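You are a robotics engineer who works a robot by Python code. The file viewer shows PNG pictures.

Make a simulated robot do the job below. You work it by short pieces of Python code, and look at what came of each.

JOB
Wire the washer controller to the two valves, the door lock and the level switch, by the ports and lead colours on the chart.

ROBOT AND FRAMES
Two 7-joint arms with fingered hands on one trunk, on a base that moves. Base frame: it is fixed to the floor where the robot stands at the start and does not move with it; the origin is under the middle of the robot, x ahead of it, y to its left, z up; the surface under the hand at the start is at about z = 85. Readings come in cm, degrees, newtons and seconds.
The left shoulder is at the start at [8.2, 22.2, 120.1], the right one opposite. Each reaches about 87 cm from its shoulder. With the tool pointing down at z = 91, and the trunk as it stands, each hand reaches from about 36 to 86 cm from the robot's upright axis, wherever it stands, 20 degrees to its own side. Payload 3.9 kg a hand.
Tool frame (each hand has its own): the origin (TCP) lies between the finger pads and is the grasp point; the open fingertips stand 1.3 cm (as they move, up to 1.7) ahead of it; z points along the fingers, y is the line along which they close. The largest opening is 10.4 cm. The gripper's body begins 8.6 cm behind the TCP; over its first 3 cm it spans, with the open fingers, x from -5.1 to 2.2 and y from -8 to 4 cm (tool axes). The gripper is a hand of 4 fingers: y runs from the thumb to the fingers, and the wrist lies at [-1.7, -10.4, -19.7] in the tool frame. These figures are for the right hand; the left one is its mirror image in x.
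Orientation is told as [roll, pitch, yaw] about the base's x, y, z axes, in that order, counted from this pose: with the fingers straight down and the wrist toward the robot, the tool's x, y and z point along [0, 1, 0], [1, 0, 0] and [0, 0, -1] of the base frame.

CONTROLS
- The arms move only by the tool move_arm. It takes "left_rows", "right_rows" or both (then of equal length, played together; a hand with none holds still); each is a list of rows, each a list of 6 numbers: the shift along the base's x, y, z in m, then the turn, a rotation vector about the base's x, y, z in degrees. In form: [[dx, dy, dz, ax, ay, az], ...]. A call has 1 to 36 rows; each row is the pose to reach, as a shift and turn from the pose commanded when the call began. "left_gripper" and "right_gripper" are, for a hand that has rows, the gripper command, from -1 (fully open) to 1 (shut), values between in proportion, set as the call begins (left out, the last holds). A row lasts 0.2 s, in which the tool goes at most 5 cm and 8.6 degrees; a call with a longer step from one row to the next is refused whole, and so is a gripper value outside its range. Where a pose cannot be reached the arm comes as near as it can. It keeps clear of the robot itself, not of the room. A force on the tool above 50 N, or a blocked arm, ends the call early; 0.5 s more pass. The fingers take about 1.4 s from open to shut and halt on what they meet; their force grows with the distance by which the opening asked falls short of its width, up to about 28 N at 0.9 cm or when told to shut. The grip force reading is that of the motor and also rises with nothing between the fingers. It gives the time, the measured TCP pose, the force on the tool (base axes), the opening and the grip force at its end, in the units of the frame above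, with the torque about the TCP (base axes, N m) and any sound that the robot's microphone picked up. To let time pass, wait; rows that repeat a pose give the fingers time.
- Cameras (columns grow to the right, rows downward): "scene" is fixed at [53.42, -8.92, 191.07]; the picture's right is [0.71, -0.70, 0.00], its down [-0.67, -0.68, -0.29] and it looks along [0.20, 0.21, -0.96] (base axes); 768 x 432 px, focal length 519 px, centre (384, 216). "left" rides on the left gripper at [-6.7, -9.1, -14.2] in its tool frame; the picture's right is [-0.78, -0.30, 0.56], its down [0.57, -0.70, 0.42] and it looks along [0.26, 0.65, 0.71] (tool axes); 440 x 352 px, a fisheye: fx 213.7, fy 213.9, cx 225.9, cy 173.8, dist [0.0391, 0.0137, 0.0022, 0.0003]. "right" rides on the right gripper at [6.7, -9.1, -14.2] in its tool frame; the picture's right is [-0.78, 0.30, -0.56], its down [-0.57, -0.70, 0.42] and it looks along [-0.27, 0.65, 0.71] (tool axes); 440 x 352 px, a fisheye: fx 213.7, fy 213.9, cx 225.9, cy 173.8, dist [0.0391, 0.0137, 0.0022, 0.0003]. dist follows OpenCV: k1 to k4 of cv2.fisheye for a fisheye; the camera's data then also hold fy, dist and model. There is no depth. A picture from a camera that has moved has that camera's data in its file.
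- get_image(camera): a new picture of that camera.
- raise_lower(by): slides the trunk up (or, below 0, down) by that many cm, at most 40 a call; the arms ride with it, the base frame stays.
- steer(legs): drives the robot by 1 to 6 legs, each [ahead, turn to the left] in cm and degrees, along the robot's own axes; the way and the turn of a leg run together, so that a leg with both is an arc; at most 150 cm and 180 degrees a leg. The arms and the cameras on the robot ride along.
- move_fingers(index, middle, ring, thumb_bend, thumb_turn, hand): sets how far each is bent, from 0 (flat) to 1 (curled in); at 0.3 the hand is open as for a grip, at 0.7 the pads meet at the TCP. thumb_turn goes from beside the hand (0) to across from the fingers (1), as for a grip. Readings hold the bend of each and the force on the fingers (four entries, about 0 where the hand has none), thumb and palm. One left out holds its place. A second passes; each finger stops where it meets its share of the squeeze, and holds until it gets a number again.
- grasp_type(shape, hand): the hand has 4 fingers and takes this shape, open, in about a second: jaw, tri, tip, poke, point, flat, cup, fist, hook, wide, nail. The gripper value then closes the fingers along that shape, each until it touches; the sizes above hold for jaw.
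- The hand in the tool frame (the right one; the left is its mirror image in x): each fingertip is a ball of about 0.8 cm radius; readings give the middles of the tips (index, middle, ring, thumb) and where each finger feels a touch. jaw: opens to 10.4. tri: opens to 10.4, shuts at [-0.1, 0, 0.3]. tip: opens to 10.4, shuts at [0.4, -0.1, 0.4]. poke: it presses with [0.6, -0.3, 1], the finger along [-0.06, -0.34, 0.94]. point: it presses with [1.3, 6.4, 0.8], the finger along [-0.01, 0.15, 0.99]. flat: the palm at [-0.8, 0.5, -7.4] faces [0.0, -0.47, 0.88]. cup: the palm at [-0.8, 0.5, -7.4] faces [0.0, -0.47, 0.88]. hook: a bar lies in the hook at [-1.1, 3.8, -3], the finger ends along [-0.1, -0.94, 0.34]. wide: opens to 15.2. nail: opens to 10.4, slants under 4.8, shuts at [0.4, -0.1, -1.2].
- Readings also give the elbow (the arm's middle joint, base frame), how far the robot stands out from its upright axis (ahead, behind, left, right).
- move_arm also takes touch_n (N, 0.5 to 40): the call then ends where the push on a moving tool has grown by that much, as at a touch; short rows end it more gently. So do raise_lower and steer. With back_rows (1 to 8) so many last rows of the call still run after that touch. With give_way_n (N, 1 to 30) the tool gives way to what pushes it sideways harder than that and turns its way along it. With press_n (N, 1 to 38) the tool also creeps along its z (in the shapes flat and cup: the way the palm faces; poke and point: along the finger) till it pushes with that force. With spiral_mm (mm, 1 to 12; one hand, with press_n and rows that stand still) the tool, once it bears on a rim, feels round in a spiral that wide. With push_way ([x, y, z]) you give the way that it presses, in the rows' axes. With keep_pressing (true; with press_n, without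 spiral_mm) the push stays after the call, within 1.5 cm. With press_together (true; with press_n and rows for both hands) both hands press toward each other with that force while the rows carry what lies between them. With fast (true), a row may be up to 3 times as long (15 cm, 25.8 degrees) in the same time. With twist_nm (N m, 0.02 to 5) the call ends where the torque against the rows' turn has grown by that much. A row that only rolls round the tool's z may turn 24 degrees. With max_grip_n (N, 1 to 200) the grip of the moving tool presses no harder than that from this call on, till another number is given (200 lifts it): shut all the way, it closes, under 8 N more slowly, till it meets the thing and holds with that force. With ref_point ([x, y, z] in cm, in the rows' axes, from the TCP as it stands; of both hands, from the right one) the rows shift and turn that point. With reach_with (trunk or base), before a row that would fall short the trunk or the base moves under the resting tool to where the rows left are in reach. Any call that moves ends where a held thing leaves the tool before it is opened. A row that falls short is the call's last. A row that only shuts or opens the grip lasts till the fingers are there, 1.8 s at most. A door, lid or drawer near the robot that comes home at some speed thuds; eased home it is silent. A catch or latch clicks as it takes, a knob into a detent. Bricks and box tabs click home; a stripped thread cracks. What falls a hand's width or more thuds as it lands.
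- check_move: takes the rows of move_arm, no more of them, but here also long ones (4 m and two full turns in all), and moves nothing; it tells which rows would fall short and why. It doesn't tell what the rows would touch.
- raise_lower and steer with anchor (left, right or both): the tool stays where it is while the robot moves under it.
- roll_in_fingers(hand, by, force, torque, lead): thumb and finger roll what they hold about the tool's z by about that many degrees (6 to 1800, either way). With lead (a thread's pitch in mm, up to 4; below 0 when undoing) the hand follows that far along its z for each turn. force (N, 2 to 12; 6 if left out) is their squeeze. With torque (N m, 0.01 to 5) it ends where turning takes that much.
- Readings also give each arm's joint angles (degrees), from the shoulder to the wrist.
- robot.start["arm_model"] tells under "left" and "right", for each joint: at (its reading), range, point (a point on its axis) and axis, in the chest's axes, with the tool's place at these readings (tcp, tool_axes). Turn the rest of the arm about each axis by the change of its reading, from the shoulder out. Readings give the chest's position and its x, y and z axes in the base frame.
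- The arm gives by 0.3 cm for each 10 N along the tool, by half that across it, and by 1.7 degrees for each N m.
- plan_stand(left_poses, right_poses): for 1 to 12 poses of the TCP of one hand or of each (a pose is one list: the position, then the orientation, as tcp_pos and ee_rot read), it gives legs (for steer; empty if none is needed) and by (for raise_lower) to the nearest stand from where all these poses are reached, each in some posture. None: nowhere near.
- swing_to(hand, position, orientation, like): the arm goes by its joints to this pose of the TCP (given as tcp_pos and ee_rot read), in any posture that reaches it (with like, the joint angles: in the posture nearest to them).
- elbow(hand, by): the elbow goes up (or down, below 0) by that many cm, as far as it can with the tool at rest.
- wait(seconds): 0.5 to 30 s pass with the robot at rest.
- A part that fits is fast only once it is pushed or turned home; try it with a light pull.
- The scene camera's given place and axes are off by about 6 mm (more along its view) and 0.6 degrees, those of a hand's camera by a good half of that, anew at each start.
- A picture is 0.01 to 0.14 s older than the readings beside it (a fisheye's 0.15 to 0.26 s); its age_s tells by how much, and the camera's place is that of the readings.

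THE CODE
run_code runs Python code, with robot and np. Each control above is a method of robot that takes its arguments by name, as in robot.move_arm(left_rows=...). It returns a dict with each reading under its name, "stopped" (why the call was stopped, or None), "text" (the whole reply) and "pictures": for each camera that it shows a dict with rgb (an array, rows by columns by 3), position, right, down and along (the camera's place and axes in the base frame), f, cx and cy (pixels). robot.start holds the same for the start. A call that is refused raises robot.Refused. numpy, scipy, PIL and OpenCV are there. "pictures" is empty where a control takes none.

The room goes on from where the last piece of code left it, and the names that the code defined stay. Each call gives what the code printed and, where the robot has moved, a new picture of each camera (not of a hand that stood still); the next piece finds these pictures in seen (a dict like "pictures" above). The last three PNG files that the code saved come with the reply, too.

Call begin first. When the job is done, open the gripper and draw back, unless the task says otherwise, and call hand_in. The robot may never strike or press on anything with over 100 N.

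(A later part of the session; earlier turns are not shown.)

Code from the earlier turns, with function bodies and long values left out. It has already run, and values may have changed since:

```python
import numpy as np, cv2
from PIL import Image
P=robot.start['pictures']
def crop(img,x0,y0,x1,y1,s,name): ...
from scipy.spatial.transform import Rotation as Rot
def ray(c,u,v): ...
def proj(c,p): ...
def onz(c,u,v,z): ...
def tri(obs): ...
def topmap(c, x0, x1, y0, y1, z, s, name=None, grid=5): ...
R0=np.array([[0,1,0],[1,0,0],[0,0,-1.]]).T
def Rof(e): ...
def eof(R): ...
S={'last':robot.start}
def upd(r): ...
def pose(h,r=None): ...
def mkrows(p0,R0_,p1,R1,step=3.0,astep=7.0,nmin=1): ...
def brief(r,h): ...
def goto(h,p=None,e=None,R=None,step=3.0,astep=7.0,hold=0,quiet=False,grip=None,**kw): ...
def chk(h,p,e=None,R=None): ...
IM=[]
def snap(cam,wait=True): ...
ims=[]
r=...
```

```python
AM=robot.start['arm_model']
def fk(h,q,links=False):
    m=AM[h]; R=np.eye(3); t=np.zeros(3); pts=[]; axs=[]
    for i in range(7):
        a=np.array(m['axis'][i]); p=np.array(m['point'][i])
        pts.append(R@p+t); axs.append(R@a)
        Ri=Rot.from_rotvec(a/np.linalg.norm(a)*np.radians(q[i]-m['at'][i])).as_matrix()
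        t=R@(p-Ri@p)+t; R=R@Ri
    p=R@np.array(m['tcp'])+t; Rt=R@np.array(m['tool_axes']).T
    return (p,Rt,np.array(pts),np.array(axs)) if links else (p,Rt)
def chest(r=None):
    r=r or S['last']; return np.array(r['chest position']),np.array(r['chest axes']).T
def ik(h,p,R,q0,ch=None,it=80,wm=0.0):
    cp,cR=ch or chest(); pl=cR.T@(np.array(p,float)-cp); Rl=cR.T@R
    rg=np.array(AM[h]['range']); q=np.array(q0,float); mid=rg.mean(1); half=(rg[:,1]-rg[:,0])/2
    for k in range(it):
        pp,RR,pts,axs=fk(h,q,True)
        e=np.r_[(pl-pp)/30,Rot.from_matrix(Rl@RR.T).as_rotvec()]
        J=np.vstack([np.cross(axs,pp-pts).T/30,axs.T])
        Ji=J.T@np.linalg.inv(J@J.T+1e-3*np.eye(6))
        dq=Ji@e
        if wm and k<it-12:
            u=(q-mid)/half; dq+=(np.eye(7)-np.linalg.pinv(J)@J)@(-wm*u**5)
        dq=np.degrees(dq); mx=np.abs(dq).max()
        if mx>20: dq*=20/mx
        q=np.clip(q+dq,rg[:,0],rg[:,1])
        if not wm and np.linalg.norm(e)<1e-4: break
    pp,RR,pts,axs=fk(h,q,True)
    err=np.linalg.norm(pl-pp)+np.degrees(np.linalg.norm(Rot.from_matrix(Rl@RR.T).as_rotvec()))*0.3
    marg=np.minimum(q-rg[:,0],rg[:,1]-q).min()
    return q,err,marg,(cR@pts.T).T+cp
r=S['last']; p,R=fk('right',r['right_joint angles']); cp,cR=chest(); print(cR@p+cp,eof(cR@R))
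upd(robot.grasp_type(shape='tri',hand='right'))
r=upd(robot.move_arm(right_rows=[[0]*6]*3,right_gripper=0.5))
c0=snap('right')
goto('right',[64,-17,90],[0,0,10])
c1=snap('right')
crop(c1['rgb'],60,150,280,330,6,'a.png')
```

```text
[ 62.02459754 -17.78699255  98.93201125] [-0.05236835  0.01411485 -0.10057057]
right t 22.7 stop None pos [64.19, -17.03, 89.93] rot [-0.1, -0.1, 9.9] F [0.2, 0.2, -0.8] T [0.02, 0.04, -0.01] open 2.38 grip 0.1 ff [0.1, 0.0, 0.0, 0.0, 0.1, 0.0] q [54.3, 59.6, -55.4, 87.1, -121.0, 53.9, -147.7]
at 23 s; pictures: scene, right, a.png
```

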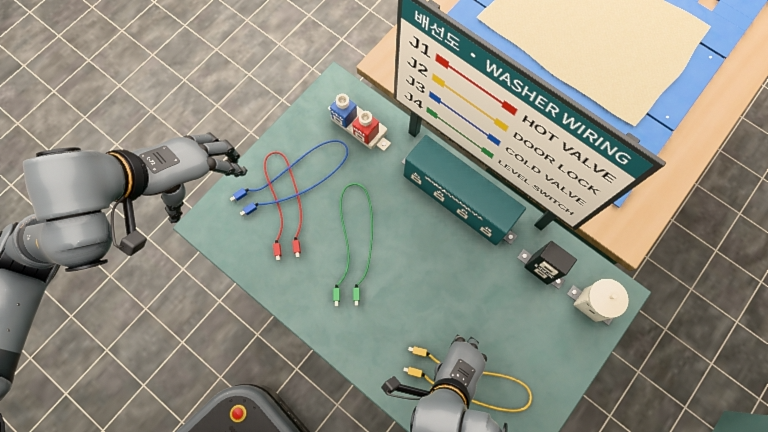

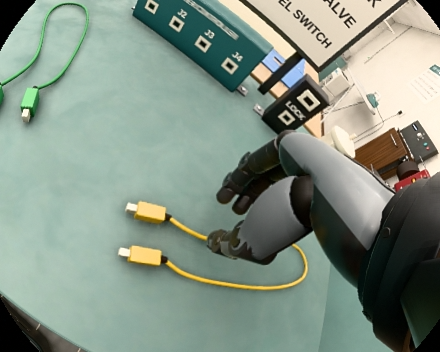

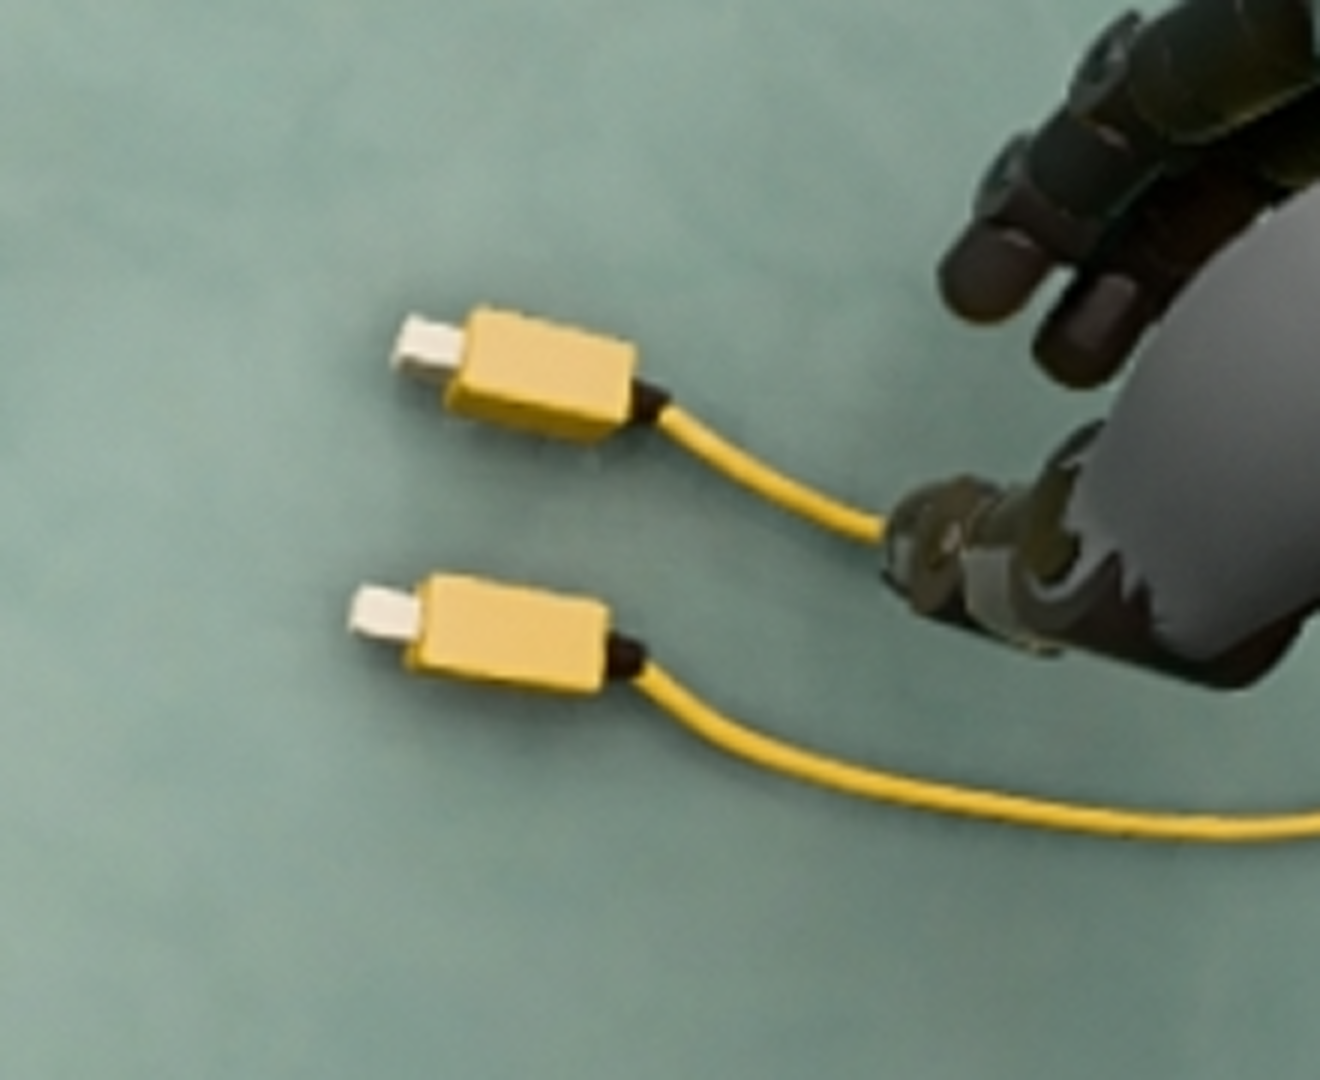

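```python
goto('right',[70,-12,90],[0,0,0])
c2=snap('right')
goto('right',[70,-12,87.3],[0,0,0])
r=goto('right',[70,-12,85.3],[0,0,0],step=0.1,touch_n=2)
print(r['right_fingertips'])
r=upd(robot.wait(seconds=0.6)); brief(r,'right')
goto('right',[70,-12,95],[0,0,0])
for p,e in [([76,-12,97],[0,-40,0]),([76,-12,97],[0,-40,30]),([76,-25,97],[0,-40,0]),([76,-5,97],[0,-40,30])]:
    print(p,e,ik('right',p,Rof(e),S['last']['right_joint angles'])[:3])
```

```text
right t 24.3 stop None pos [69.98, -12.06, 90.17] rot [-0.2, 0.1, 0.5] F [0.0, -0.7, -0.1] T [-0.01, 0.0, 0.01] open 2.38 grip 0.0 ff [0.0, 0.1, 0.0, 0.0, 0.1, 0.0] q [62.8, 44.4, -57.4, 71.0, -128.9, 59.6, -138.2]
right t 25.5 stop None pos [70.13, -12.02, 87.18] rot [0.2, -0.2, 0.4] F [-0.4, -0.1, -0.2] T [0.01, 0.0, 0.01] open 2.38 grip 0.1 ff [0.0, 0.0, 0.0, 0.2, 0.0, 0.1] q [60.2, 42.4, -57.3, 68.6, -131.1, 56.6, -138.4]
right t 28.3 stop stopped in row 12 (right hand): the force on the tool changed by as much as was asked; the commanded pose now lies on the row's line, as far along as the tool got pos [70.13, -11.95, 86.3] rot [0.2, 0.0, -0.1] F [0.6, 0.1, -0.7] T [0.01, 0.0, 0.05] open 2.57 grip 0.0 ff [0.1, 0.0, 0.0, 0.0, 0.1, 0.0] q [59.9, 41.8, -57.7, 68.1, -131.9, 56.1, -137.4]
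[[0.85, 2.1, 0.39], [-1.05, 2.13, 0.37], [-2.98, -0.71, -5.42], [0.02, -2.22, 0.32]]
right t 28.9 stop None pos [70.13, -11.94, 86.31] rot [0.2, 0.0, -0.1] F [-0.5, -0.3, 1.3] T [0.0, 0.02, -0.02] open 2.41 grip 0.1 ff [0.0, 0.0, 0.0, 0.1, 0.6, 0.0] q [59.9, 41.8, -57.7, 68.2, -131.9, 56.1, -137.4]
right t 29.8 stop None pos [69.64, -11.96, 94.97] rot [-0.3, 0.0, -0.1] F [0.1, 0.4, 0.0] T [0.0, -0.02, -0.02] open 2.39 grip 0.0 ff [0.0, 0.1, 0.0, 0.1, 0.0, 0.0] q [65.7, 46.9, -55.4, 74.2, -126.5, 64.8, -138.5]
[76, -12, 97] [0, -40, 0] (array([ 102.99736956,   41.48590257, -120.37813303,   85.76605043,
       -164.        ,   49.73023375,  -52.1719402 ]), np.float64(2.658832262630639), np.float64(0.0))
[76, -12, 97] [0, -40, 30] (array([  73.89266558,   57.23135164,  -88.2740529 ,   69.52455792,
       -112.21222561,   -8.52890913, -151.8238792 ]), np.float64(6.003513462222672e-06), np.float64(20.1761207983929))
[76, -25, 97] [0, -40, 0] (array([  30.33715905,   44.81013812,  -18.38602667,   85.82633235,
       -164.        ,   31.58907921, -142.1173629 ]), np.float64(1.3792702567815707), np.float64(0.0))
[76, -5, 97] [0, -40, 30] (array([  60.8205982 ,   47.33567249,  -62.35685938,   70.66359576,
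       -131.83874558,    6.45864266, -150.66290804]), np.float64(1.5943122661093772e-05), np.float64(21.3370919598826))
at 30 s; pictures: scene, right
```

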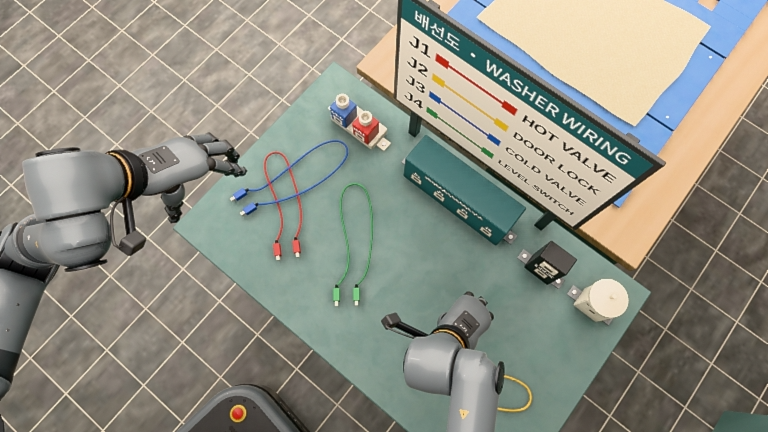

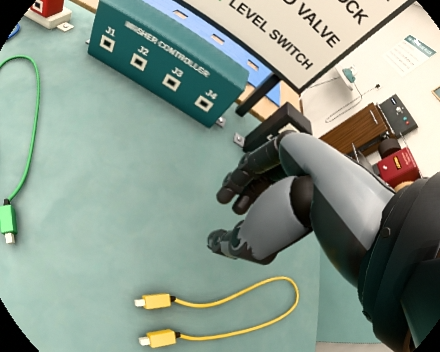

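```python
c3=snap('right')
sc0=P['scene']
print('J1',tri([(sc0,416,178.5),(P['right'],151,92.8),(c3,107,43),(P['left'],290,113.8)]))
print('J4',tri([(sc0,485.8,232.5),(P['right'],204,126.6),(c3,204,103),(P['left'],336,74)]))
print('hot',tri([(sc0,359.5,137),(P['right'],106.3,65.7),(P['left'],247.5,151.5)]))
print('cold',tri([(sc0,337.5,121),(P['right'],89.5,55.5),(P['left'],230.5,166.5)]))
print('lock',tri([(sc0,541,274),(c0,240,120),(P['left'],365,49)]))
print('level',tri([(sc0,591.5,311.5),(P['left'],387,29.5)]))
def tiltR(h,dirdeg,tilt):
    # plug direction dirdeg (horizontal), tool tilted back by tilt
    d=np.array([np.cos(np.radians(dirdeg)),np.sin(np.radians(dirdeg)),0]); t=np.radians(tilt)
    z=np.sin(t)*d+np.cos(t)*np.array([0,0,-1.]); f=np.cos(t)*d+np.sin(t)*np.array([0,0,1.])
    x=f if h=='right' else -f
    return np.array([x,np.cross(z,x),z]).T
print(eof(tiltR('right',6.3,0)),eof(tiltR('left',6.3,0)))
rng=np.random.default_rng(0)
def bestik(h,p,R,ch=None,n=12):
    rg=np.array(AM[h]['range']); out=[]
    for i in range(n):
        q0=rg.mean(1)+(rng.random(7)-.5)*(rg[:,1]-rg[:,0])*.8
        q,e,m,pts=ik(h,p,R,q0,ch,it=50,wm=0.15)
        if e<0.1: out.append((m,q,pts))
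    out.sort(key=lambda a:-a[0]); return out
for h in ['right','left']:
  for y in [38,14,-4,-29]:
    p=[84-(y-14)*0.11,y,89]
    for dx in [15]:
      for tilt in [0,30]:
        o=bestik(h,p,tiltR(h,6.3,tilt),(np.array([dx,0,119.7]),np.eye(3)),n=8)
        print(h,y,dx,tilt,[(round(a[0]),np.round(a[1]).astype(int).tolist()) for a in o[:1]], np.round(o[0][2][3]) if o else '')
```

```text
J1 (array([85.60582402, 13.38623832, 88.94551346]), [array([3.3, 2.6]), array([-0.6, -1.7]), array([-3.1,  0.8]), array([-0.8, -0. ])])
J4 (array([86.92992534, -4.51971899, 89.58645923]), [array([1.6, 2.7]), array([ 0.1, -1.4]), array([-3.4,  0.4]), array([-0.5, -0.5])])
hot (array([83.82582019, 28.87397948, 88.65577651]), [array([2.7, 1.9]), array([-1.5, -1.3]), array([-0.4,  0.4])])
cold (array([83.1111943 , 35.0582815 , 88.66419198]), [array([2.7, 1.4]), array([-1.6, -1.1]), array([-0.2,  0.2])])
lock (array([ 88.43645968, -17.74713024,  89.45862493]), [array([1.1, 2.5]), array([-1.5, -1.1]), array([-0.7, -0.3])])
level (array([ 89.51066993, -29.0371844 ,  89.95806273]), [array([-0.3,  2.3]), array([-1.4, -0.2])])
[  0.    0.  -83.7] [ 0.   0.  96.3]
right 38 15 0 [] 
right 38 15 30 [] 
right 14 15 0 [] 
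right 14 15 30 [] 
right -4 15 0 [] 
right -4 15 30 [(36, [91, 14, -103, 45, -115, 79, -28])] [ 53. -17. 120.]
right -29 15 0 [(30, [79, 28, -95, 41, 69, -85, 118])] [ 52. -26. 117.]
right -29 15 30 [(31, [39, 23, -29, 69, -7, -84, 122])] [ 43. -30. 101.]
left 38 15 0 [(29, [82, 49, -98, 46, -105, 86, -67])] [ 50.  35. 121.]
left 38 15 30 [(37, [79, 63, -96, 78, -127, 74, -28])] [ 46.  41. 123.]
left 14 15 0 [(13, [73, -4, -25, 16, 3, -102, 121])] [ 50.  12. 113.]
left 14 15 30 [(32, [92, 26, -108, 57, -110, 83, -18])] [ 53.  23. 122.]
left -4 15 0 [] 
left -4 15 30 [] 
left -29 15 0 [] 
left -29 15 30 []
at 30 s; pictures: scene
```

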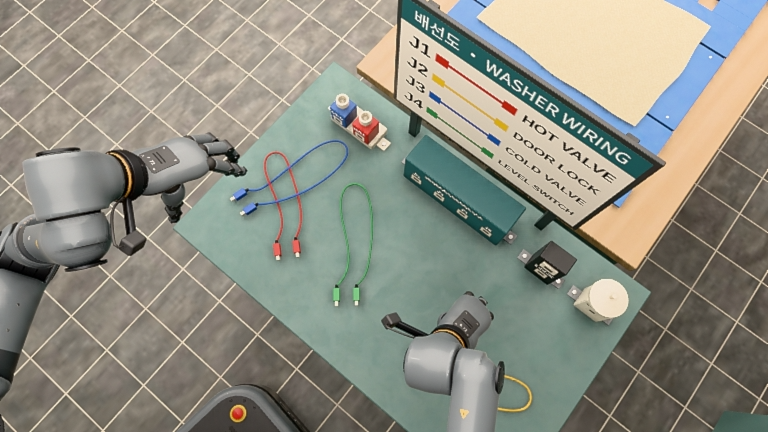

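```python
goto('right',[64,-12,112],[0,0,0],quiet=True)
upd(robot.grasp_type(shape='tip',hand='right'))
r=upd(robot.move_arm(right_rows=[[0]*6]*3,right_gripper=0.7))
for e in [[0,-75,30],[0,-75,45],[0,-60,30]]:
    print(e,ik('right',[66,-2,132],Rof(e),S['last']['right_joint angles'])[:3])
    chk('right',[66,-2,132],e)
for tt in [0.95,0.9,0.85,1.0]:
    r=upd(robot.move_fingers(index=0.64,thumb_bend=0.64,thumb_turn=tt,hand='right'))
    print(tt,r['right_opening'],r['right_bend'],r['right_fingertips'],r['right_shape'])
r=upd(robot.move_fingers(middle=1,ring=1,hand='right'))
print(r['right_opening'],r['right_bend'],r['right_fingertips'],r['right_shape'])
```

```text
[0, -75, 30] (array([  50.83028651,   47.34897819,  -19.45525062,  109.32498996,
       -164.        ,   26.04996106, -131.61147806]), np.float64(0.0023000076992445275), np.float64(0.0))
every row is in reach
right fingertips at the last pose, as now bent (base frame): [[66.6, -0.8, 133.3], [62.9, -5.1, 132.8], [63.2, -7.2, 132.7], [66.2, -1.9, 130.4]]
[0, -75, 45] (array([  62.18473003,   62.67369196,  -38.22240147,   96.83430568,
       -130.84153853,   -2.00370413, -142.39439348]), np.float64(3.2902582023910124e-05), np.float64(29.605606524331535))
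every row is in reach
right fingertips at the last pose, as now bent (base frame): [[66.3, -0.7, 133.3], [63.9, -5.8, 132.8], [64.6, -7.8, 132.7], [66.2, -1.9, 130.4]]
[0, -60, 30] (array([  68.39189365,   61.50517434,  -34.46888171,  104.36372145,
       -140.42355899,   32.82982264, -133.07982851]), np.float64(1.6183198653843933e-07), np.float64(23.5764410136413))
every row is in reach
right fingertips at the last pose, as now bent (base frame): [[66.9, -0.6, 133.1], [63.3, -4.9, 133.9], [63.5, -7.0, 134.1], [65.9, -2.1, 130.4]]
0.95 1.72 [0.64, 0.93, 0.95, 0.63, 0.97] [[0.82, 1.46, 0.41], [-1.07, -0.42, -4.6], [-2.98, -0.71, -5.42], [0.58, -1.67, 0.36]] fingers
0.9 1.82 [0.64, 0.93, 0.95, 0.63, 0.92] [[0.82, 1.46, 0.41], [-1.07, -0.42, -4.6], [-2.98, -0.71, -5.42], [1.33, -1.84, 0.28]] fingers
0.85 2.15 [0.63, 0.93, 0.95, 0.64, 0.87] [[0.86, 1.62, 0.39], [-1.07, -0.42, -4.6], [-2.98, -0.71, -5.42], [1.9, -1.87, 0.33]] fingers
1.0 1.81 [0.63, 0.93, 0.95, 0.64, 1.0] [[0.86, 1.62, 0.39], [-1.07, -0.42, -4.6], [-2.98, -0.71, -5.42], [-0.01, -1.73, 0.33]] fingers
1.81 [0.63, 1.0, 1.0, 0.65, 1.0] [[0.86, 1.62, 0.39], [-1.05, -0.71, -5.65], [-3.01, -1.02, -6.15], [-0.01, -1.73, 0.33]] fingers
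at 40 s; pictures: scene, right
```

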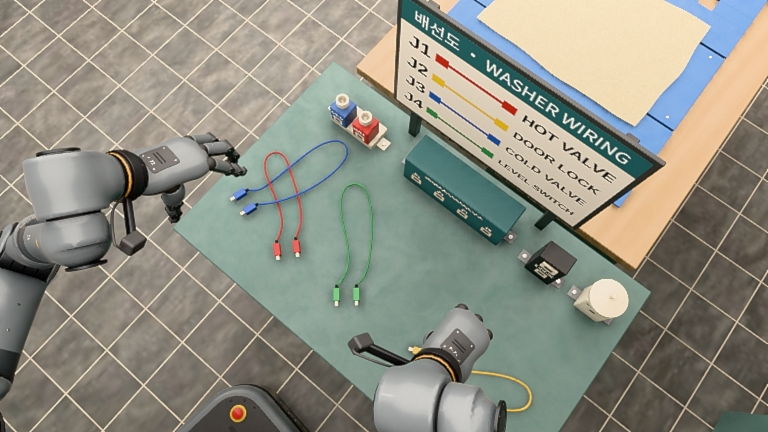

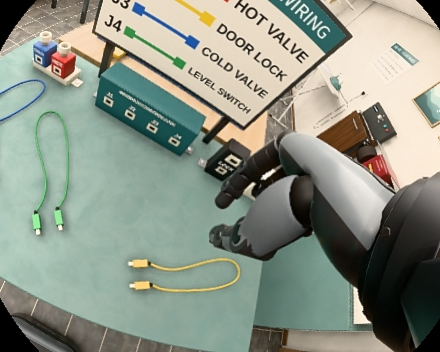

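```python
r=upd(robot.move_fingers(thumb_turn=0.94,hand='right'))
print(r['right_opening'],r['right_bend'],r['right_fingertips'],r['right_shape'])
goto('right',[66,-2,132],[0,-75,45])
s=snap('scene')
def zoom(c,p,rad,s,name=None,pts=None):
    u,v=proj(c,p); x0=int(max(0,round(u-rad))); y0=int(max(0,round(v-rad)))
    x1=int(min(c['rgb'].shape[1],round(u+rad))); y1=int(min(c['rgb'].shape[0],round(v+rad)))
    im=cv2.resize(c['rgb'][y0:y1,x0:x1],None,fx=s,fy=s,interpolation=cv2.INTER_CUBIC)
    if pts is not None:
        for q in np.atleast_2d(proj(c,np.array(pts))):
            cv2.circle(im,(int(round((q[0]-x0+.5)*s-.5)),int(round((q[1]-y0+.5)*s-.5))),2,(255,0,255),-1)
    if name: Image.fromarray(im).save(name)
    return im,x0,y0
p,R=pose('right')
g=[p+R@np.array([x,2.5,z]) for x in range(-6,4,1) for z in range(-6,3,2)]
zoom(s,p+R@np.array([0,0,-5]),110,5,'a.png',g);
l=snap('left',False); zoom(l,p+R@np.array([0,0,-5]),100,5,'b.png');
```

```text
1.81 [0.63, 1.0, 1.0, 0.64, 0.96] [[0.86, 1.62, 0.39], [-1.05, -0.71, -5.65], [-3.02, -0.96, -6.07], [0.74, -1.77, 0.27]] fingers
right t 43.8 stop None pos [66.3, -1.8, 131.97] rot [-0.8, -75.1, 45.9] F [0.2, 0.0, 0.1] T [0.02, -0.01, 0.01] open 1.82 grip 0.1 ff [0.0, 0.0, 0.1, 0.1, 0.0, 0.0] q [64.7, 63.5, -42.1, 94.8, -124.7, -4.8, -147.2]
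at 44 s; pictures: scene, right, a.png, b.png
```

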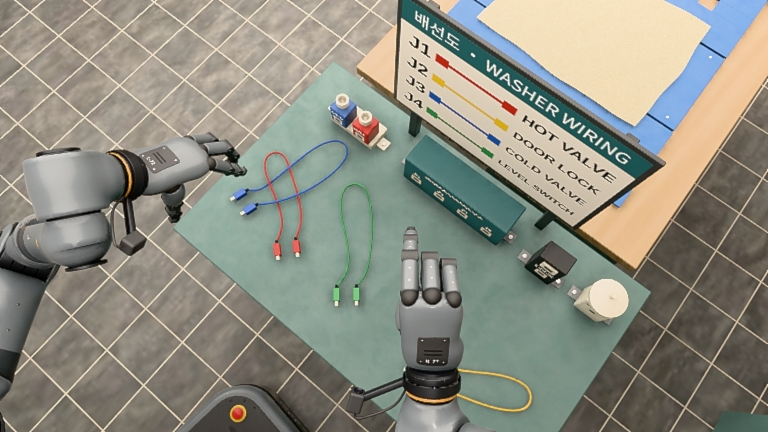

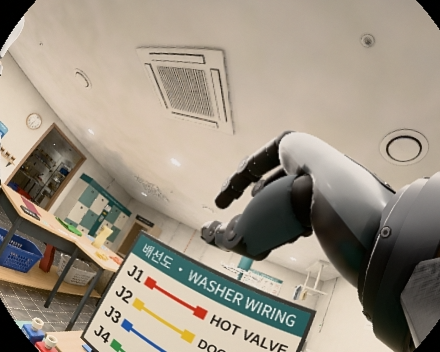

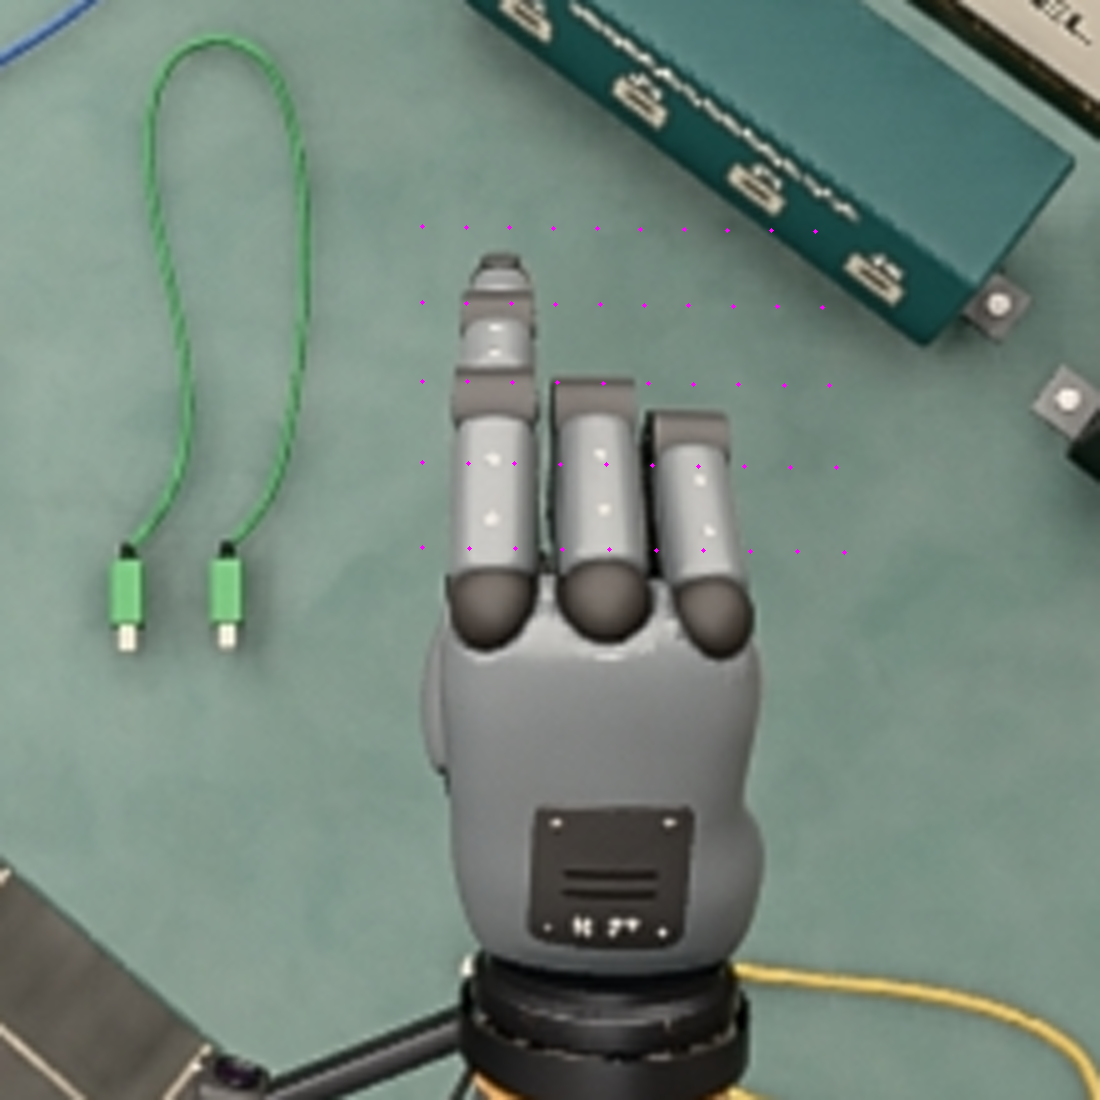

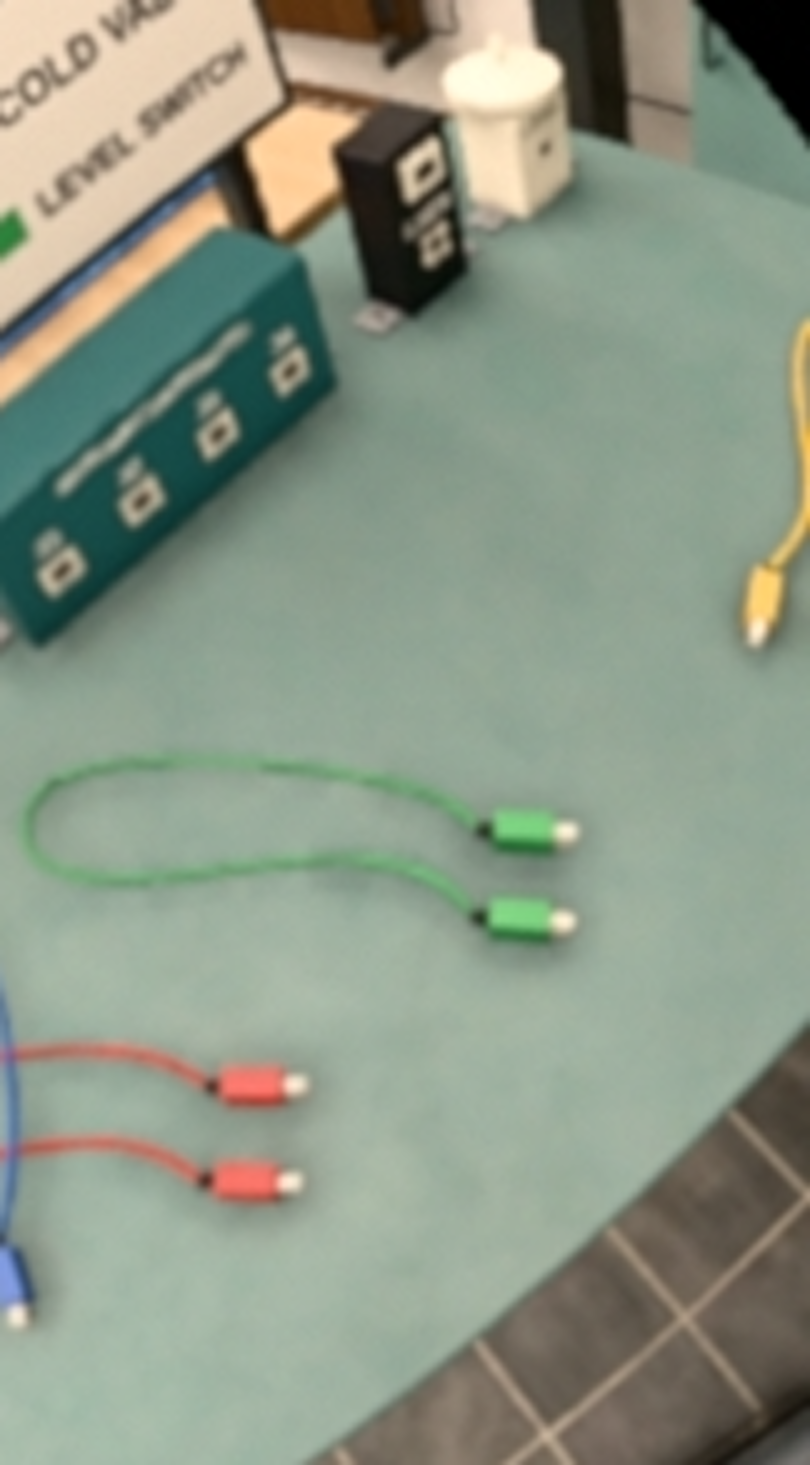

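```python
goto('right',[55,-18,112],[0,-20,20],quiet=True)
SK0={'cold':[83.1,35.1,89.2],'hot':[83.8,28.9,89.2],'J1':[85.3,13.4,89.2],'J2':[85.9,7.4,89.2],'J3':[86.5,1.4,89.2],'J4':[87.1,-4.5,89.2],'lock':[88.5,-17.7,89.2],'level':[89.6,-29,89.2]}
qR=[91,14,-103,45,-115,79,-28]; qL=[92,26,-108,57,-110,83,-18]
def test(h,p,d,tilt,base,q0,zc=119.7):
    ch=(np.array([base[0],base[1],zc]),Rot.from_euler('z',base[2],degrees=True).as_matrix())
    q,e,m,pts=ik(h,p,tiltR(h,d,tilt),q0,ch,it=70,wm=0.15)
    return 'e%.1f m%.0f %s el%s'%(e,m,np.round(q).astype(int).tolist(),np.round(pts[3]).astype(int).tolist())
for base in [(18,0,0),(23,0,0)]:
    print(base)
    for k in ['J2','J3','J4','lock','level']:
        print(' R',k,test('right',np.array(SK0[k])-[2,0.2,0],6.3,30,base,qR))
    for k in ['cold','hot','J1','J2','J3','J4']:
        print(' L',k,test('left',np.array(SK0[k])-[2,0.2,0],6.3,30,base,qL))
    print(' pick yel R',test('right',[60,-12,86],121,30,base,[60,60,-50,97,-120,68,-135]))
    print(' pick grn R',test('right',[60,6,86],228,30,base,[60,60,-50,97,-60,38,-165]))
    for n,p,d in [('grn',[59,7,86],228),('red',[57,23,86],235),('blu',[57,37,86],175)]:
        print(' pick L',n,test('left',p,d,30,base,[60,60,-50,97,-120,68,-135]))
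```

```text
(18, 0, 0)
 R J2 e0.0 m20 [94, -3, -104, 34, -110, 85, -25] el[53, -9, 119]
 R J3 e0.0 m32 [96, 9, -107, 50, -109, 83, -21] el[55, -15, 122]
 R J4 e0.0 m35 [96, 20, -108, 60, -111, 80, -19] el[56, -20, 123]
 R lock e0.0 m40 [92, 40, -107, 73, -119, 75, -22] el[55, -30, 124]
 R level e0.0 m39 [87, 54, -104, 76, -125, 68, -31] el[52, -37, 124]
 L cold e0.0 m39 [86, 64, -104, 87, -125, 76, -20] el[49, 41, 125]
 L hot e0.0 m35 [89, 55, -107, 84, -121, 80, -16] el[52, 37, 125]
 L J1 e0.0 m30 [95, 29, -109, 68, -109, 85, -11] el[56, 24, 124]
 L J2 e0.0 m28 [95, 18, -109, 57, -106, 87, -13] el[56, 19, 123]
 L J3 e0.0 m26 [94, 6, -106, 41, -106, 89, -18] el[55, 13, 120]
 L J4 e0.0 m5 [87, -15, -68, 7, -146, 90, -32] el[50, 5, 116]
 pick yel R e4.7 m0 [5, 64, -28, 110, -89, 44, -172] el[30, -47, 106]
 pick grn R e53.4 m0 [77, -20, -147, 2, 43, 115, -172] el[48, -6, 109]
 pick L grn e6.1 m0 [15, 58, -36, 108, -89, 49, -172] el[34, 46, 104]
 pick L red e13.1 m0 [-13, 47, 3, 104, -90, 71, -172] el[22, 44, 100]
 pick L blu e36.9 m0 [29, 53, -26, 51, -87, 111, -172] el[40, 43, 106]
(23, 0, 0)
 R J2 e0.0 m25 [99, 2, -107, 52, -105, 87, -14] el[59, -11, 122]
 R J3 e0.0 m30 [100, 13, -109, 64, -106, 85, -11] el[60, -16, 124]
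 R J4 e0.0 m32 [99, 23, -110, 74, -110, 83, -10] el[61, -21, 125]
 R lock e0.0 m37 [94, 45, -109, 87, -121, 78, -15] el[59, -32, 126]
 R level e0.0 m36 [87, 61, -104, 90, -128, 72, -24] el[55, -39, 125]
 L cold e0.0 m35 [85, 71, -104, 100, -128, 80, -15] el[51, 43, 126]
 L hot e0.0 m32 [90, 60, -108, 97, -123, 83, -9] el[55, 39, 126]
 L J1 e0.0 m29 [98, 33, -112, 81, -108, 86, -3] el[60, 26, 126]
 L J2 e0.0 m27 [99, 22, -111, 71, -103, 88, -4] el[61, 20, 125]
 L J3 e0.0 m25 [98, 11, -110, 58, -101, 90, -7] el[60, 15, 123]
 L J4 e0.0 m22 [96, -1, -106, 40, -102, 93, -13] el[59, 10, 120]
 pick yel R e4.2 m0 [-3, 70, -26, 119, -89, 39, -172] el[31, -49, 108]
 pick grn R e32.9 m0 [61, 1, -61, 39, -86, 104, -172] el[56, -16, 106]
 pick L grn e5.0 m0 [11, 66, -39, 117, -89, 42, -172] el[37, 48, 107]
 pick L red e13.8 m0 [-24, 46, 8, 112, -90, 71, -172] el[22, 43, 101]
 pick L blu e35.0 m0 [15, 55, -15, 67, -88, 112, -172] el[39, 45, 104]
at 47 s; pictures: scene, right
```

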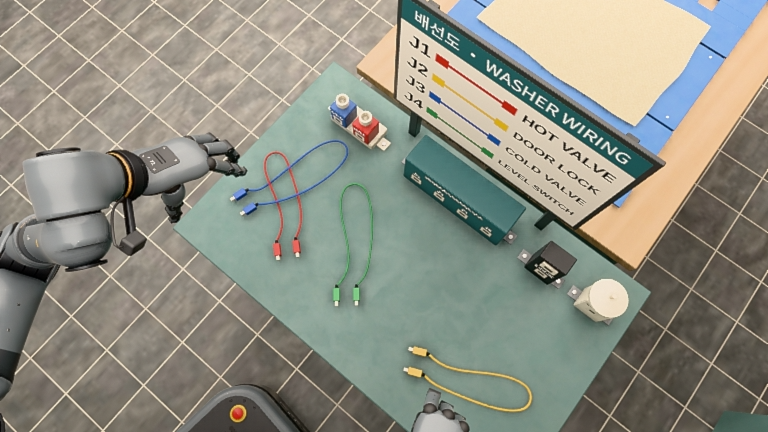

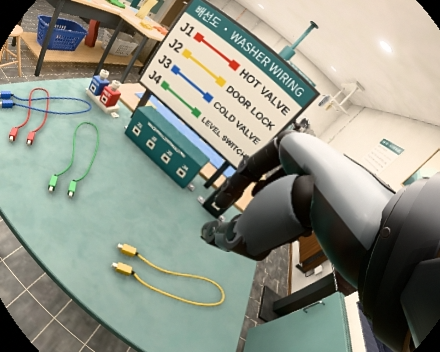

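```python
def flip(q): 
    q=np.array(q,float); return [q[0],q[1],q[2],q[3],q[4]+180 if q[4]<0 else q[4]-180,-q[5],q[6]+180 if q[6]<0 else q[6]-180]
qR2=[70,25,-70,60,40,-80,140]; qL2=[70,40,-70,70,40,-80,140]
for base in [(20,0,0)]:
    print(base)
    for k in ['J2','J3','J4','lock','level']:
        print(' R',k,test('right',np.array(SK0[k])-[2,0.2,0],6.3,30,base,qR2))
    for k in ['cold','hot','J1','J2','J3','J4']:
        print(' L',k,test('left',np.array(SK0[k])-[2,0.2,0],6.3,30,base,qL2))
for base in [(20,0,0),(10,0,0),(0,0,0)]:
  for tilt in [30]:
    print(base,tilt)
    print(' pick yel R',test('right',[60,-12,86],121,tilt,base,[30,60,-40,100,90,-45,0]))
    print(' pick grn R',test('right',[60,6,86],228,tilt,base,[60,60,-70,60,120,-90,-100]))
    for n,p,d in [('grn',[59,7,86],228),('red',[57,23,86],235),('blu',[57,37,86],175)]:
        print(' pick L',n,test('left',p,d,tilt,base,[30,60,-40,100,90,-45,0]))
```

```text
(20, 0, 0)
 R J2 e0.0 m10 [54, -13, -50, 50, -10, -104, 148] el[49, -10, 104]
 R J3 e0.0 m11 [44, -9, -41, 62, -22, -104, 139] el[48, -13, 100]
 R J4 e0.0 m13 [38, -3, -37, 70, -26, -102, 132] el[46, -17, 98]
 R lock e0.0 m17 [32, 14, -34, 84, -17, -98, 126] el[45, -26, 97]
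 R level e0.0 m23 [30, 33, -34, 89, -2, -92, 127] el[44, -35, 100]
 L cold e0.0 m14 [20, 33, -26, 98, -8, -101, 131] el[40, 36, 97]
 L hot e0.0 m11 [22, 20, -26, 94, -19, -104, 128] el[41, 30, 95]
 L J1 e0.0 m10 [31, -5, -25, 75, -37, -105, 130] el[44, 17, 96]
 L J2 e0.0 m8 [37, -9, -29, 66, -35, -107, 137] el[46, 14, 98]
 L J3 e0.0 m7 [47, -13, -35, 53, -25, -108, 146] el[48, 11, 102]
 L J4 e0.0 m8 [63, -15, -50, 37, 0, -106, 158] el[50, 8, 107]
(20, 0, 0) 30
 pick yel R e0.0 m8 [6, 75, -37, 136, 68, -35, 29] el[31, -50, 111]
 pick grn R e0.0 m21 [71, 15, -74, 71, 118, -94, -61] el[56, -21, 112]
 pick L grn e0.0 m11 [14, 66, -42, 133, 71, -43, 21] el[35, 48, 107]
 pick L red e0.0 m13 [-19, 84, -7, 131, 106, -39, -10] el[25, 51, 116]
 pick L blu e0.0 m22 [27, 80, -41, 95, 124, -93, -70] el[37, 50, 115]
(10, 0, 0) 30
 pick yel R e0.0 m27 [22, 64, -41, 117, 79, -43, 19] el[28, -47, 108]
 pick grn R e2.3 m4 [80, -12, -51, 11, 92, -111, -88] el[43, -7, 114]
 pick L grn e0.0 m30 [28, 56, -44, 114, 82, -49, 11] el[31, 44, 106]
 pick L red e0.0 m30 [6, 69, -20, 114, 100, -52, -7] el[22, 49, 109]
 pick L blu e0.0 m14 [49, 64, -56, 66, 122, -101, -76] el[36, 44, 114]
(0, 0, 0) 30
 pick yel R e0.0 m51 [35, 50, -40, 93, 85, -51, 8] el[25, -41, 106]
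 pick grn R e11.6 m4 [81, -7, -55, 13, 91, -111, -90] el[34, -9, 115]
 pick L grn e0.0 m56 [40, 43, -42, 88, 88, -57, -1] el[27, 38, 105]
 pick L red e0.0 m53 [26, 57, -27, 91, 98, -61, -11] el[20, 45, 106]
 pick L blu e4.2 m1 [55, 43, -35, 39, 95, -114, -80] el[32, 37, 111]
at 47 s; pictures: none, as the robot has not moved
```

```python
r=upd(robot.steer(legs=[[20,0]])); print(r['text'])
```

```text
clock: 48.9
left_tcp_pos: [72.71, 28.03, 116.47]
left_ee_rot: [-0.1, 0.2, -0.1]
left_ft_force: [0.5, 0.2, 0.7]
left_ft_torque: [0.0, 0.0, -0.02]
left_opening: 10.35
left_grip_force: 0.1
left_shape: jaw
left_bend: [0.3, 0.3, 0.3, 0.3, 0.98]
left_finger forces: [0.0, 0.0, 0.0, 0.0, 0.1, 0.0]
left_fingertips: [[-1.23, 5.94, 0.29], [1.15, 6.04, 0.37], [3.52, 6.01, -0.03], [0.02, -5.96, 0.16]]
left_joint angles: [37.0, 52.6, 0.9, 126.4, 54.9, -112.5, 38.7]
left_elbow: [44.66, 43.2, 108.93]
right_tcp_pos: [75.08, -17.99, 111.84]
right_ee_rot: [0.3, -19.8, 20.1]
right_ft_force: [0.6, -0.5, 0.1]
right_ft_torque: [0.0, 0.02, 0.0]
right_opening: 1.82
right_grip_force: 0.0
right_shape: fingers
right_bend: [0.63, 1.0, 1.0, 0.64, 0.96]
right_finger forces: [0.0, 0.0, 0.0, 0.0, 0.0, 0.0]
right_fingertips: [[0.86, 1.62, 0.39], [-1.05, -0.71, -5.65], [-3.02, -0.96, -6.07], [0.74, -1.77, 0.27]]
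right_joint angles: [53.7, 96.3, -40.3, 120.1, -101.1, 41.9, -148.6]
right_elbow: [35.58, -49.74, 126.11]
trunk travel left (down, up): [-65.0, 29.0]
robot x, y, heading: [19.77, 0.35, -0.2]
stands out: [60.6, 23.5, 51.3, 56.9]
chest position: [20.03, -0.04, 119.64]
chest axes: [[1.0, 0.0, -0.002], [0.0, 1.0, 0.0], [0.002, 0.0, 1.0]]
at 49 s; pictures: scene, right, left
```

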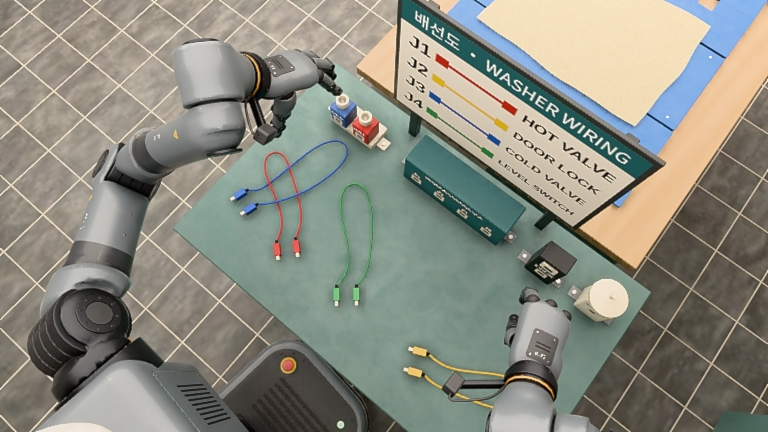

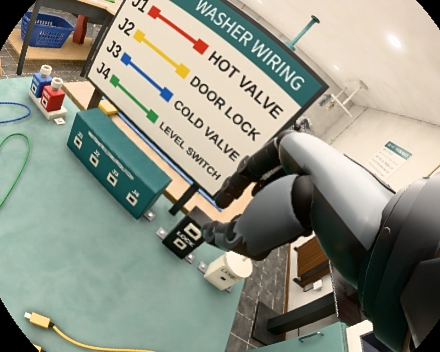

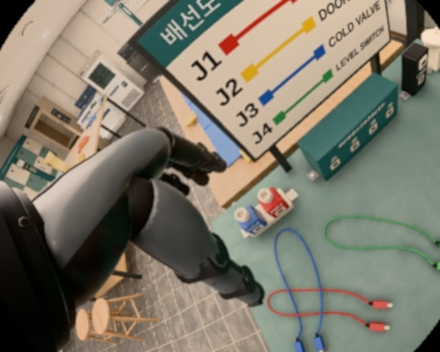

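```python
def safe_goto(h,p,e=None,R=None,**kw):
    p0,Rc=pose(h); R=Rof(e) if e is not None else R
    rows=mkrows(p0,Rc,p,R,3,7)
    t=robot.check_move(**{h+'_rows':rows})['text']
    if not t.startswith('every row is in reach'):
        print('NOT OK',p,e,t); return None
    return goto(h,p,R=R,**kw)
CAL=[]
ims=[]
for p,e in [([79,-25,96],[0,-25,10]),([80,-24,92],[0,-25,0]),([79,-10,92],[0,-25,0])]:
    r=safe_goto('right',p,e)
    if r is None: break
    c=snap('right'); CAL.append(c)
    k='lock' if p[1]<-20 else 'J4'
    ims.append(cv2.resize(zoom(c,SK0[k],40,8)[0],(640,640)))
Image.fromarray(np.hstack(ims)).save('a.png')
```

```text
right t 50.5 stop None pos [78.84, -25.05, 96.33] rot [-0.1, -25.2, 10.3] F [0.3, 0.2, 0.0] T [0.03, 0.02, 0.02] open 1.82 grip 0.0 ff [0.0, 0.1, 0.1, 0.1, 0.0, 0.1] q [34.9, 89.4, -43.7, 116.8, -144.5, 30.4, -119.3]
right t 51.8 stop None pos [79.99, -24.08, 91.92] rot [0.0, -25.0, -0.1] F [-0.4, 0.5, 0.4] T [-0.02, -0.01, -0.02] open 1.82 grip 0.2 ff [0.0, 0.0, 0.1, 0.0, 0.0, 0.0] q [31.4, 76.8, -42.0, 116.2, -160.4, 46.4, -109.3]
right t 54.4 stop None pos [79.02, -10.04, 92.17] rot [0.1, -25.0, -0.2] F [-0.1, -0.8, -0.1] T [0.0, 0.02, 0.01] open 1.82 grip 0.1 ff [0.1, 0.0, 0.1, 0.0, 0.0, 0.0] q [91.4, 58.2, -102.8, 116.0, -160.1, 64.1, -70.7]
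at 55 s; pictures: scene, right, a.png
```

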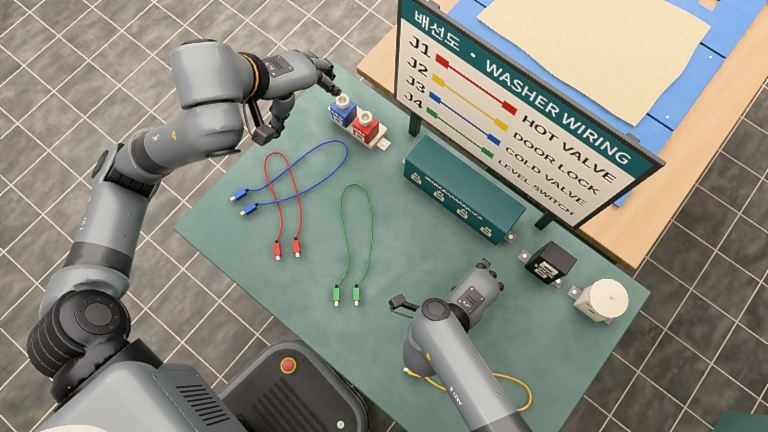

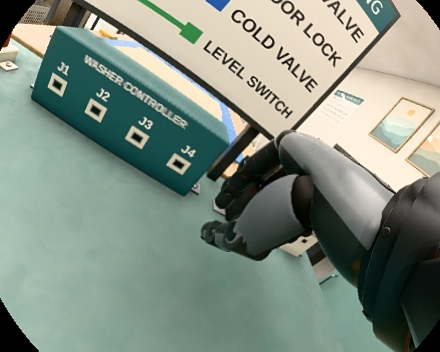

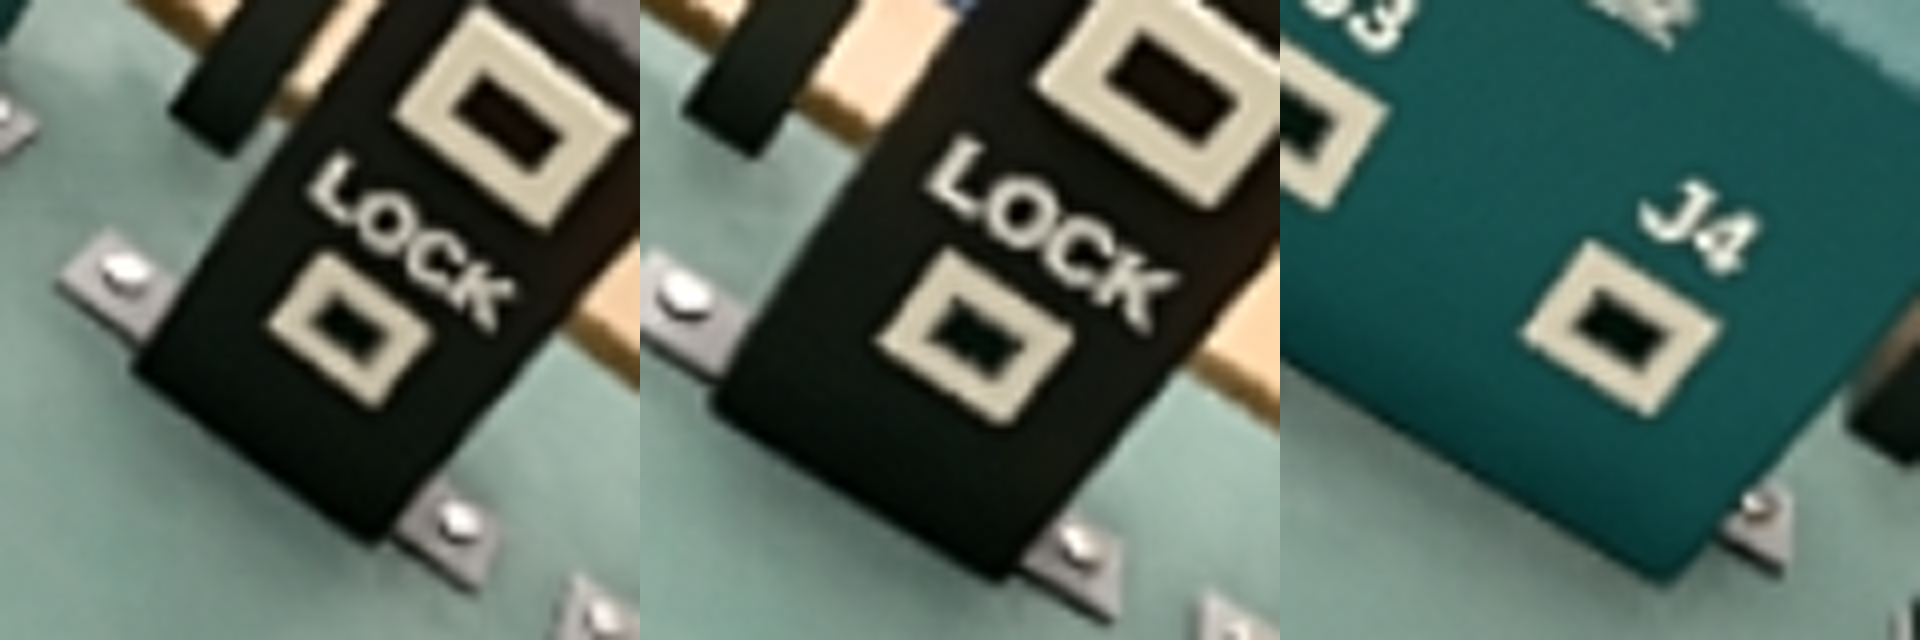

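```python
for p,e in [([80,-2,93],[0,-15,-10]),([80,-6,96],[0,0,-30]),([78,-14,94],[10,-10,-40]),([80,-24,93],[10,-10,-40]),([82,-34,93],[0,-15,-20]),([83,-36,92],[0,-25,10]),([76,-22,95],[0,-15,40]),([76,-8,97],[0,-10,45]),([74,-12,100],[0,0,0])]:
    r=safe_goto('right',p,e)
    if r is None: break
    c=snap('right'); CAL.append(c)
def sheet(cs,name,ncol=4):
    ims=[c['rgb'] for c in cs]
    while len(ims)%ncol: ims.append(np.zeros_like(ims[0]))
    Image.fromarray(np.vstack([np.hstack(ims[i:i+ncol]) for i in range(0,len(ims),ncol)])).save(name)
sheet(CAL,'a.png')
```

```text
right t 56.1 stop None pos [79.96, -2.02, 92.97] rot [-0.5, -14.9, -9.8] F [-0.2, 0.2, 0.0] T [0.02, -0.07, -0.02] open 1.82 grip 0.1 ff [0.1, 0.0, 0.0, 0.1, 0.1, 0.0] q [93.3, 41.2, -94.9, 98.3, -137.6, 72.5, -78.0]
right t 57.8 stop None pos [79.88, -5.84, 95.82] rot [0.6, 0.2, -30.2] F [0.0, -0.8, -0.7] T [0.0, -0.01, -0.01] open 1.82 grip 0.0 ff [0.0, 0.0, 0.1, 0.0, 0.1, 0.0] q [92.6, 45.0, -88.7, 89.3, -117.0, 80.1, -81.3]
right t 59.4 stop None pos [78.23, -14.27, 94.05] rot [9.7, -9.9, -39.8] F [0.0, -0.1, 0.1] T [0.0, 0.0, 0.0] open 1.82 grip 0.1 ff [0.0, 0.0, 0.1, 0.0, 0.0, 0.0] q [90.2, 58.1, -93.7, 107.5, -132.3, 80.5, -59.7]
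right t 61.1 stop None pos [79.83, -24.0, 92.95] rot [9.7, -9.9, -39.8] F [0.0, -0.1, 0.4] T [0.0, 0.03, -0.02] open 1.82 grip 0.0 ff [0.1, 0.0, 0.0, 0.0, 0.0, 0.1] q [87.8, 71.4, -97.3, 107.6, -134.9, 68.5, -66.4]
right t 62.9 stop None pos [82.15, -33.75, 93.14] rot [0.3, -15.4, -20.2] F [0.1, -0.6, -0.4] T [0.02, 0.03, -0.01] open 1.82 grip 0.1 ff [0.0, 0.1, 0.0, 0.0, 0.1, 0.0] q [86.9, 83.7, -102.0, 104.3, -140.6, 47.2, -90.0]
right t 65.0 stop None pos [82.9, -36.0, 91.85] rot [0.1, -24.9, 9.8] F [-0.3, 0.4, 0.6] T [-0.02, 0.0, 0.02] open 1.82 grip 0.0 ff [0.0, 0.0, 0.0, 0.0, 0.0, 0.0] q [74.6, 91.4, -96.6, 100.5, -165.0, 10.0, -91.0]
right t 67.1 stop None pos [75.97, -22.04, 94.99] rot [-0.1, -15.0, 40.2] F [0.3, -0.5, 0.0] T [0.0, -0.01, -0.02] open 1.82 grip 0.1 ff [0.1, 0.1, 0.1, 0.0, 0.0, 0.0] q [123.4, 75.9, -145.9, 107.7, -150.7, -9.3, -100.0]
right t 69.1 stop None pos [75.83, -8.06, 97.15] rot [0.2, -10.2, 44.9] F [0.8, 0.1, 0.2] T [0.02, -0.01, -0.03] open 1.82 grip 0.0 ff [0.0, 0.0, 0.0, 0.0, 0.0, 0.1] q [129.3, 52.5, -140.9, 107.2, -141.0, -2.9, -90.1]
right t 71.9 stop None pos [74.22, -12.07, 100.03] rot [0.1, -0.1, -0.3] F [-0.5, -0.7, -0.3] T [0.02, 0.02, 0.0] open 1.82 grip 0.0 ff [0.0, 0.0, 0.0, 0.0, 0.0, 0.0] q [129.7, 61.1, -131.5, 111.6, -100.3, 39.5, -100.5]
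at 72 s; pictures: scene, right, a.png
```

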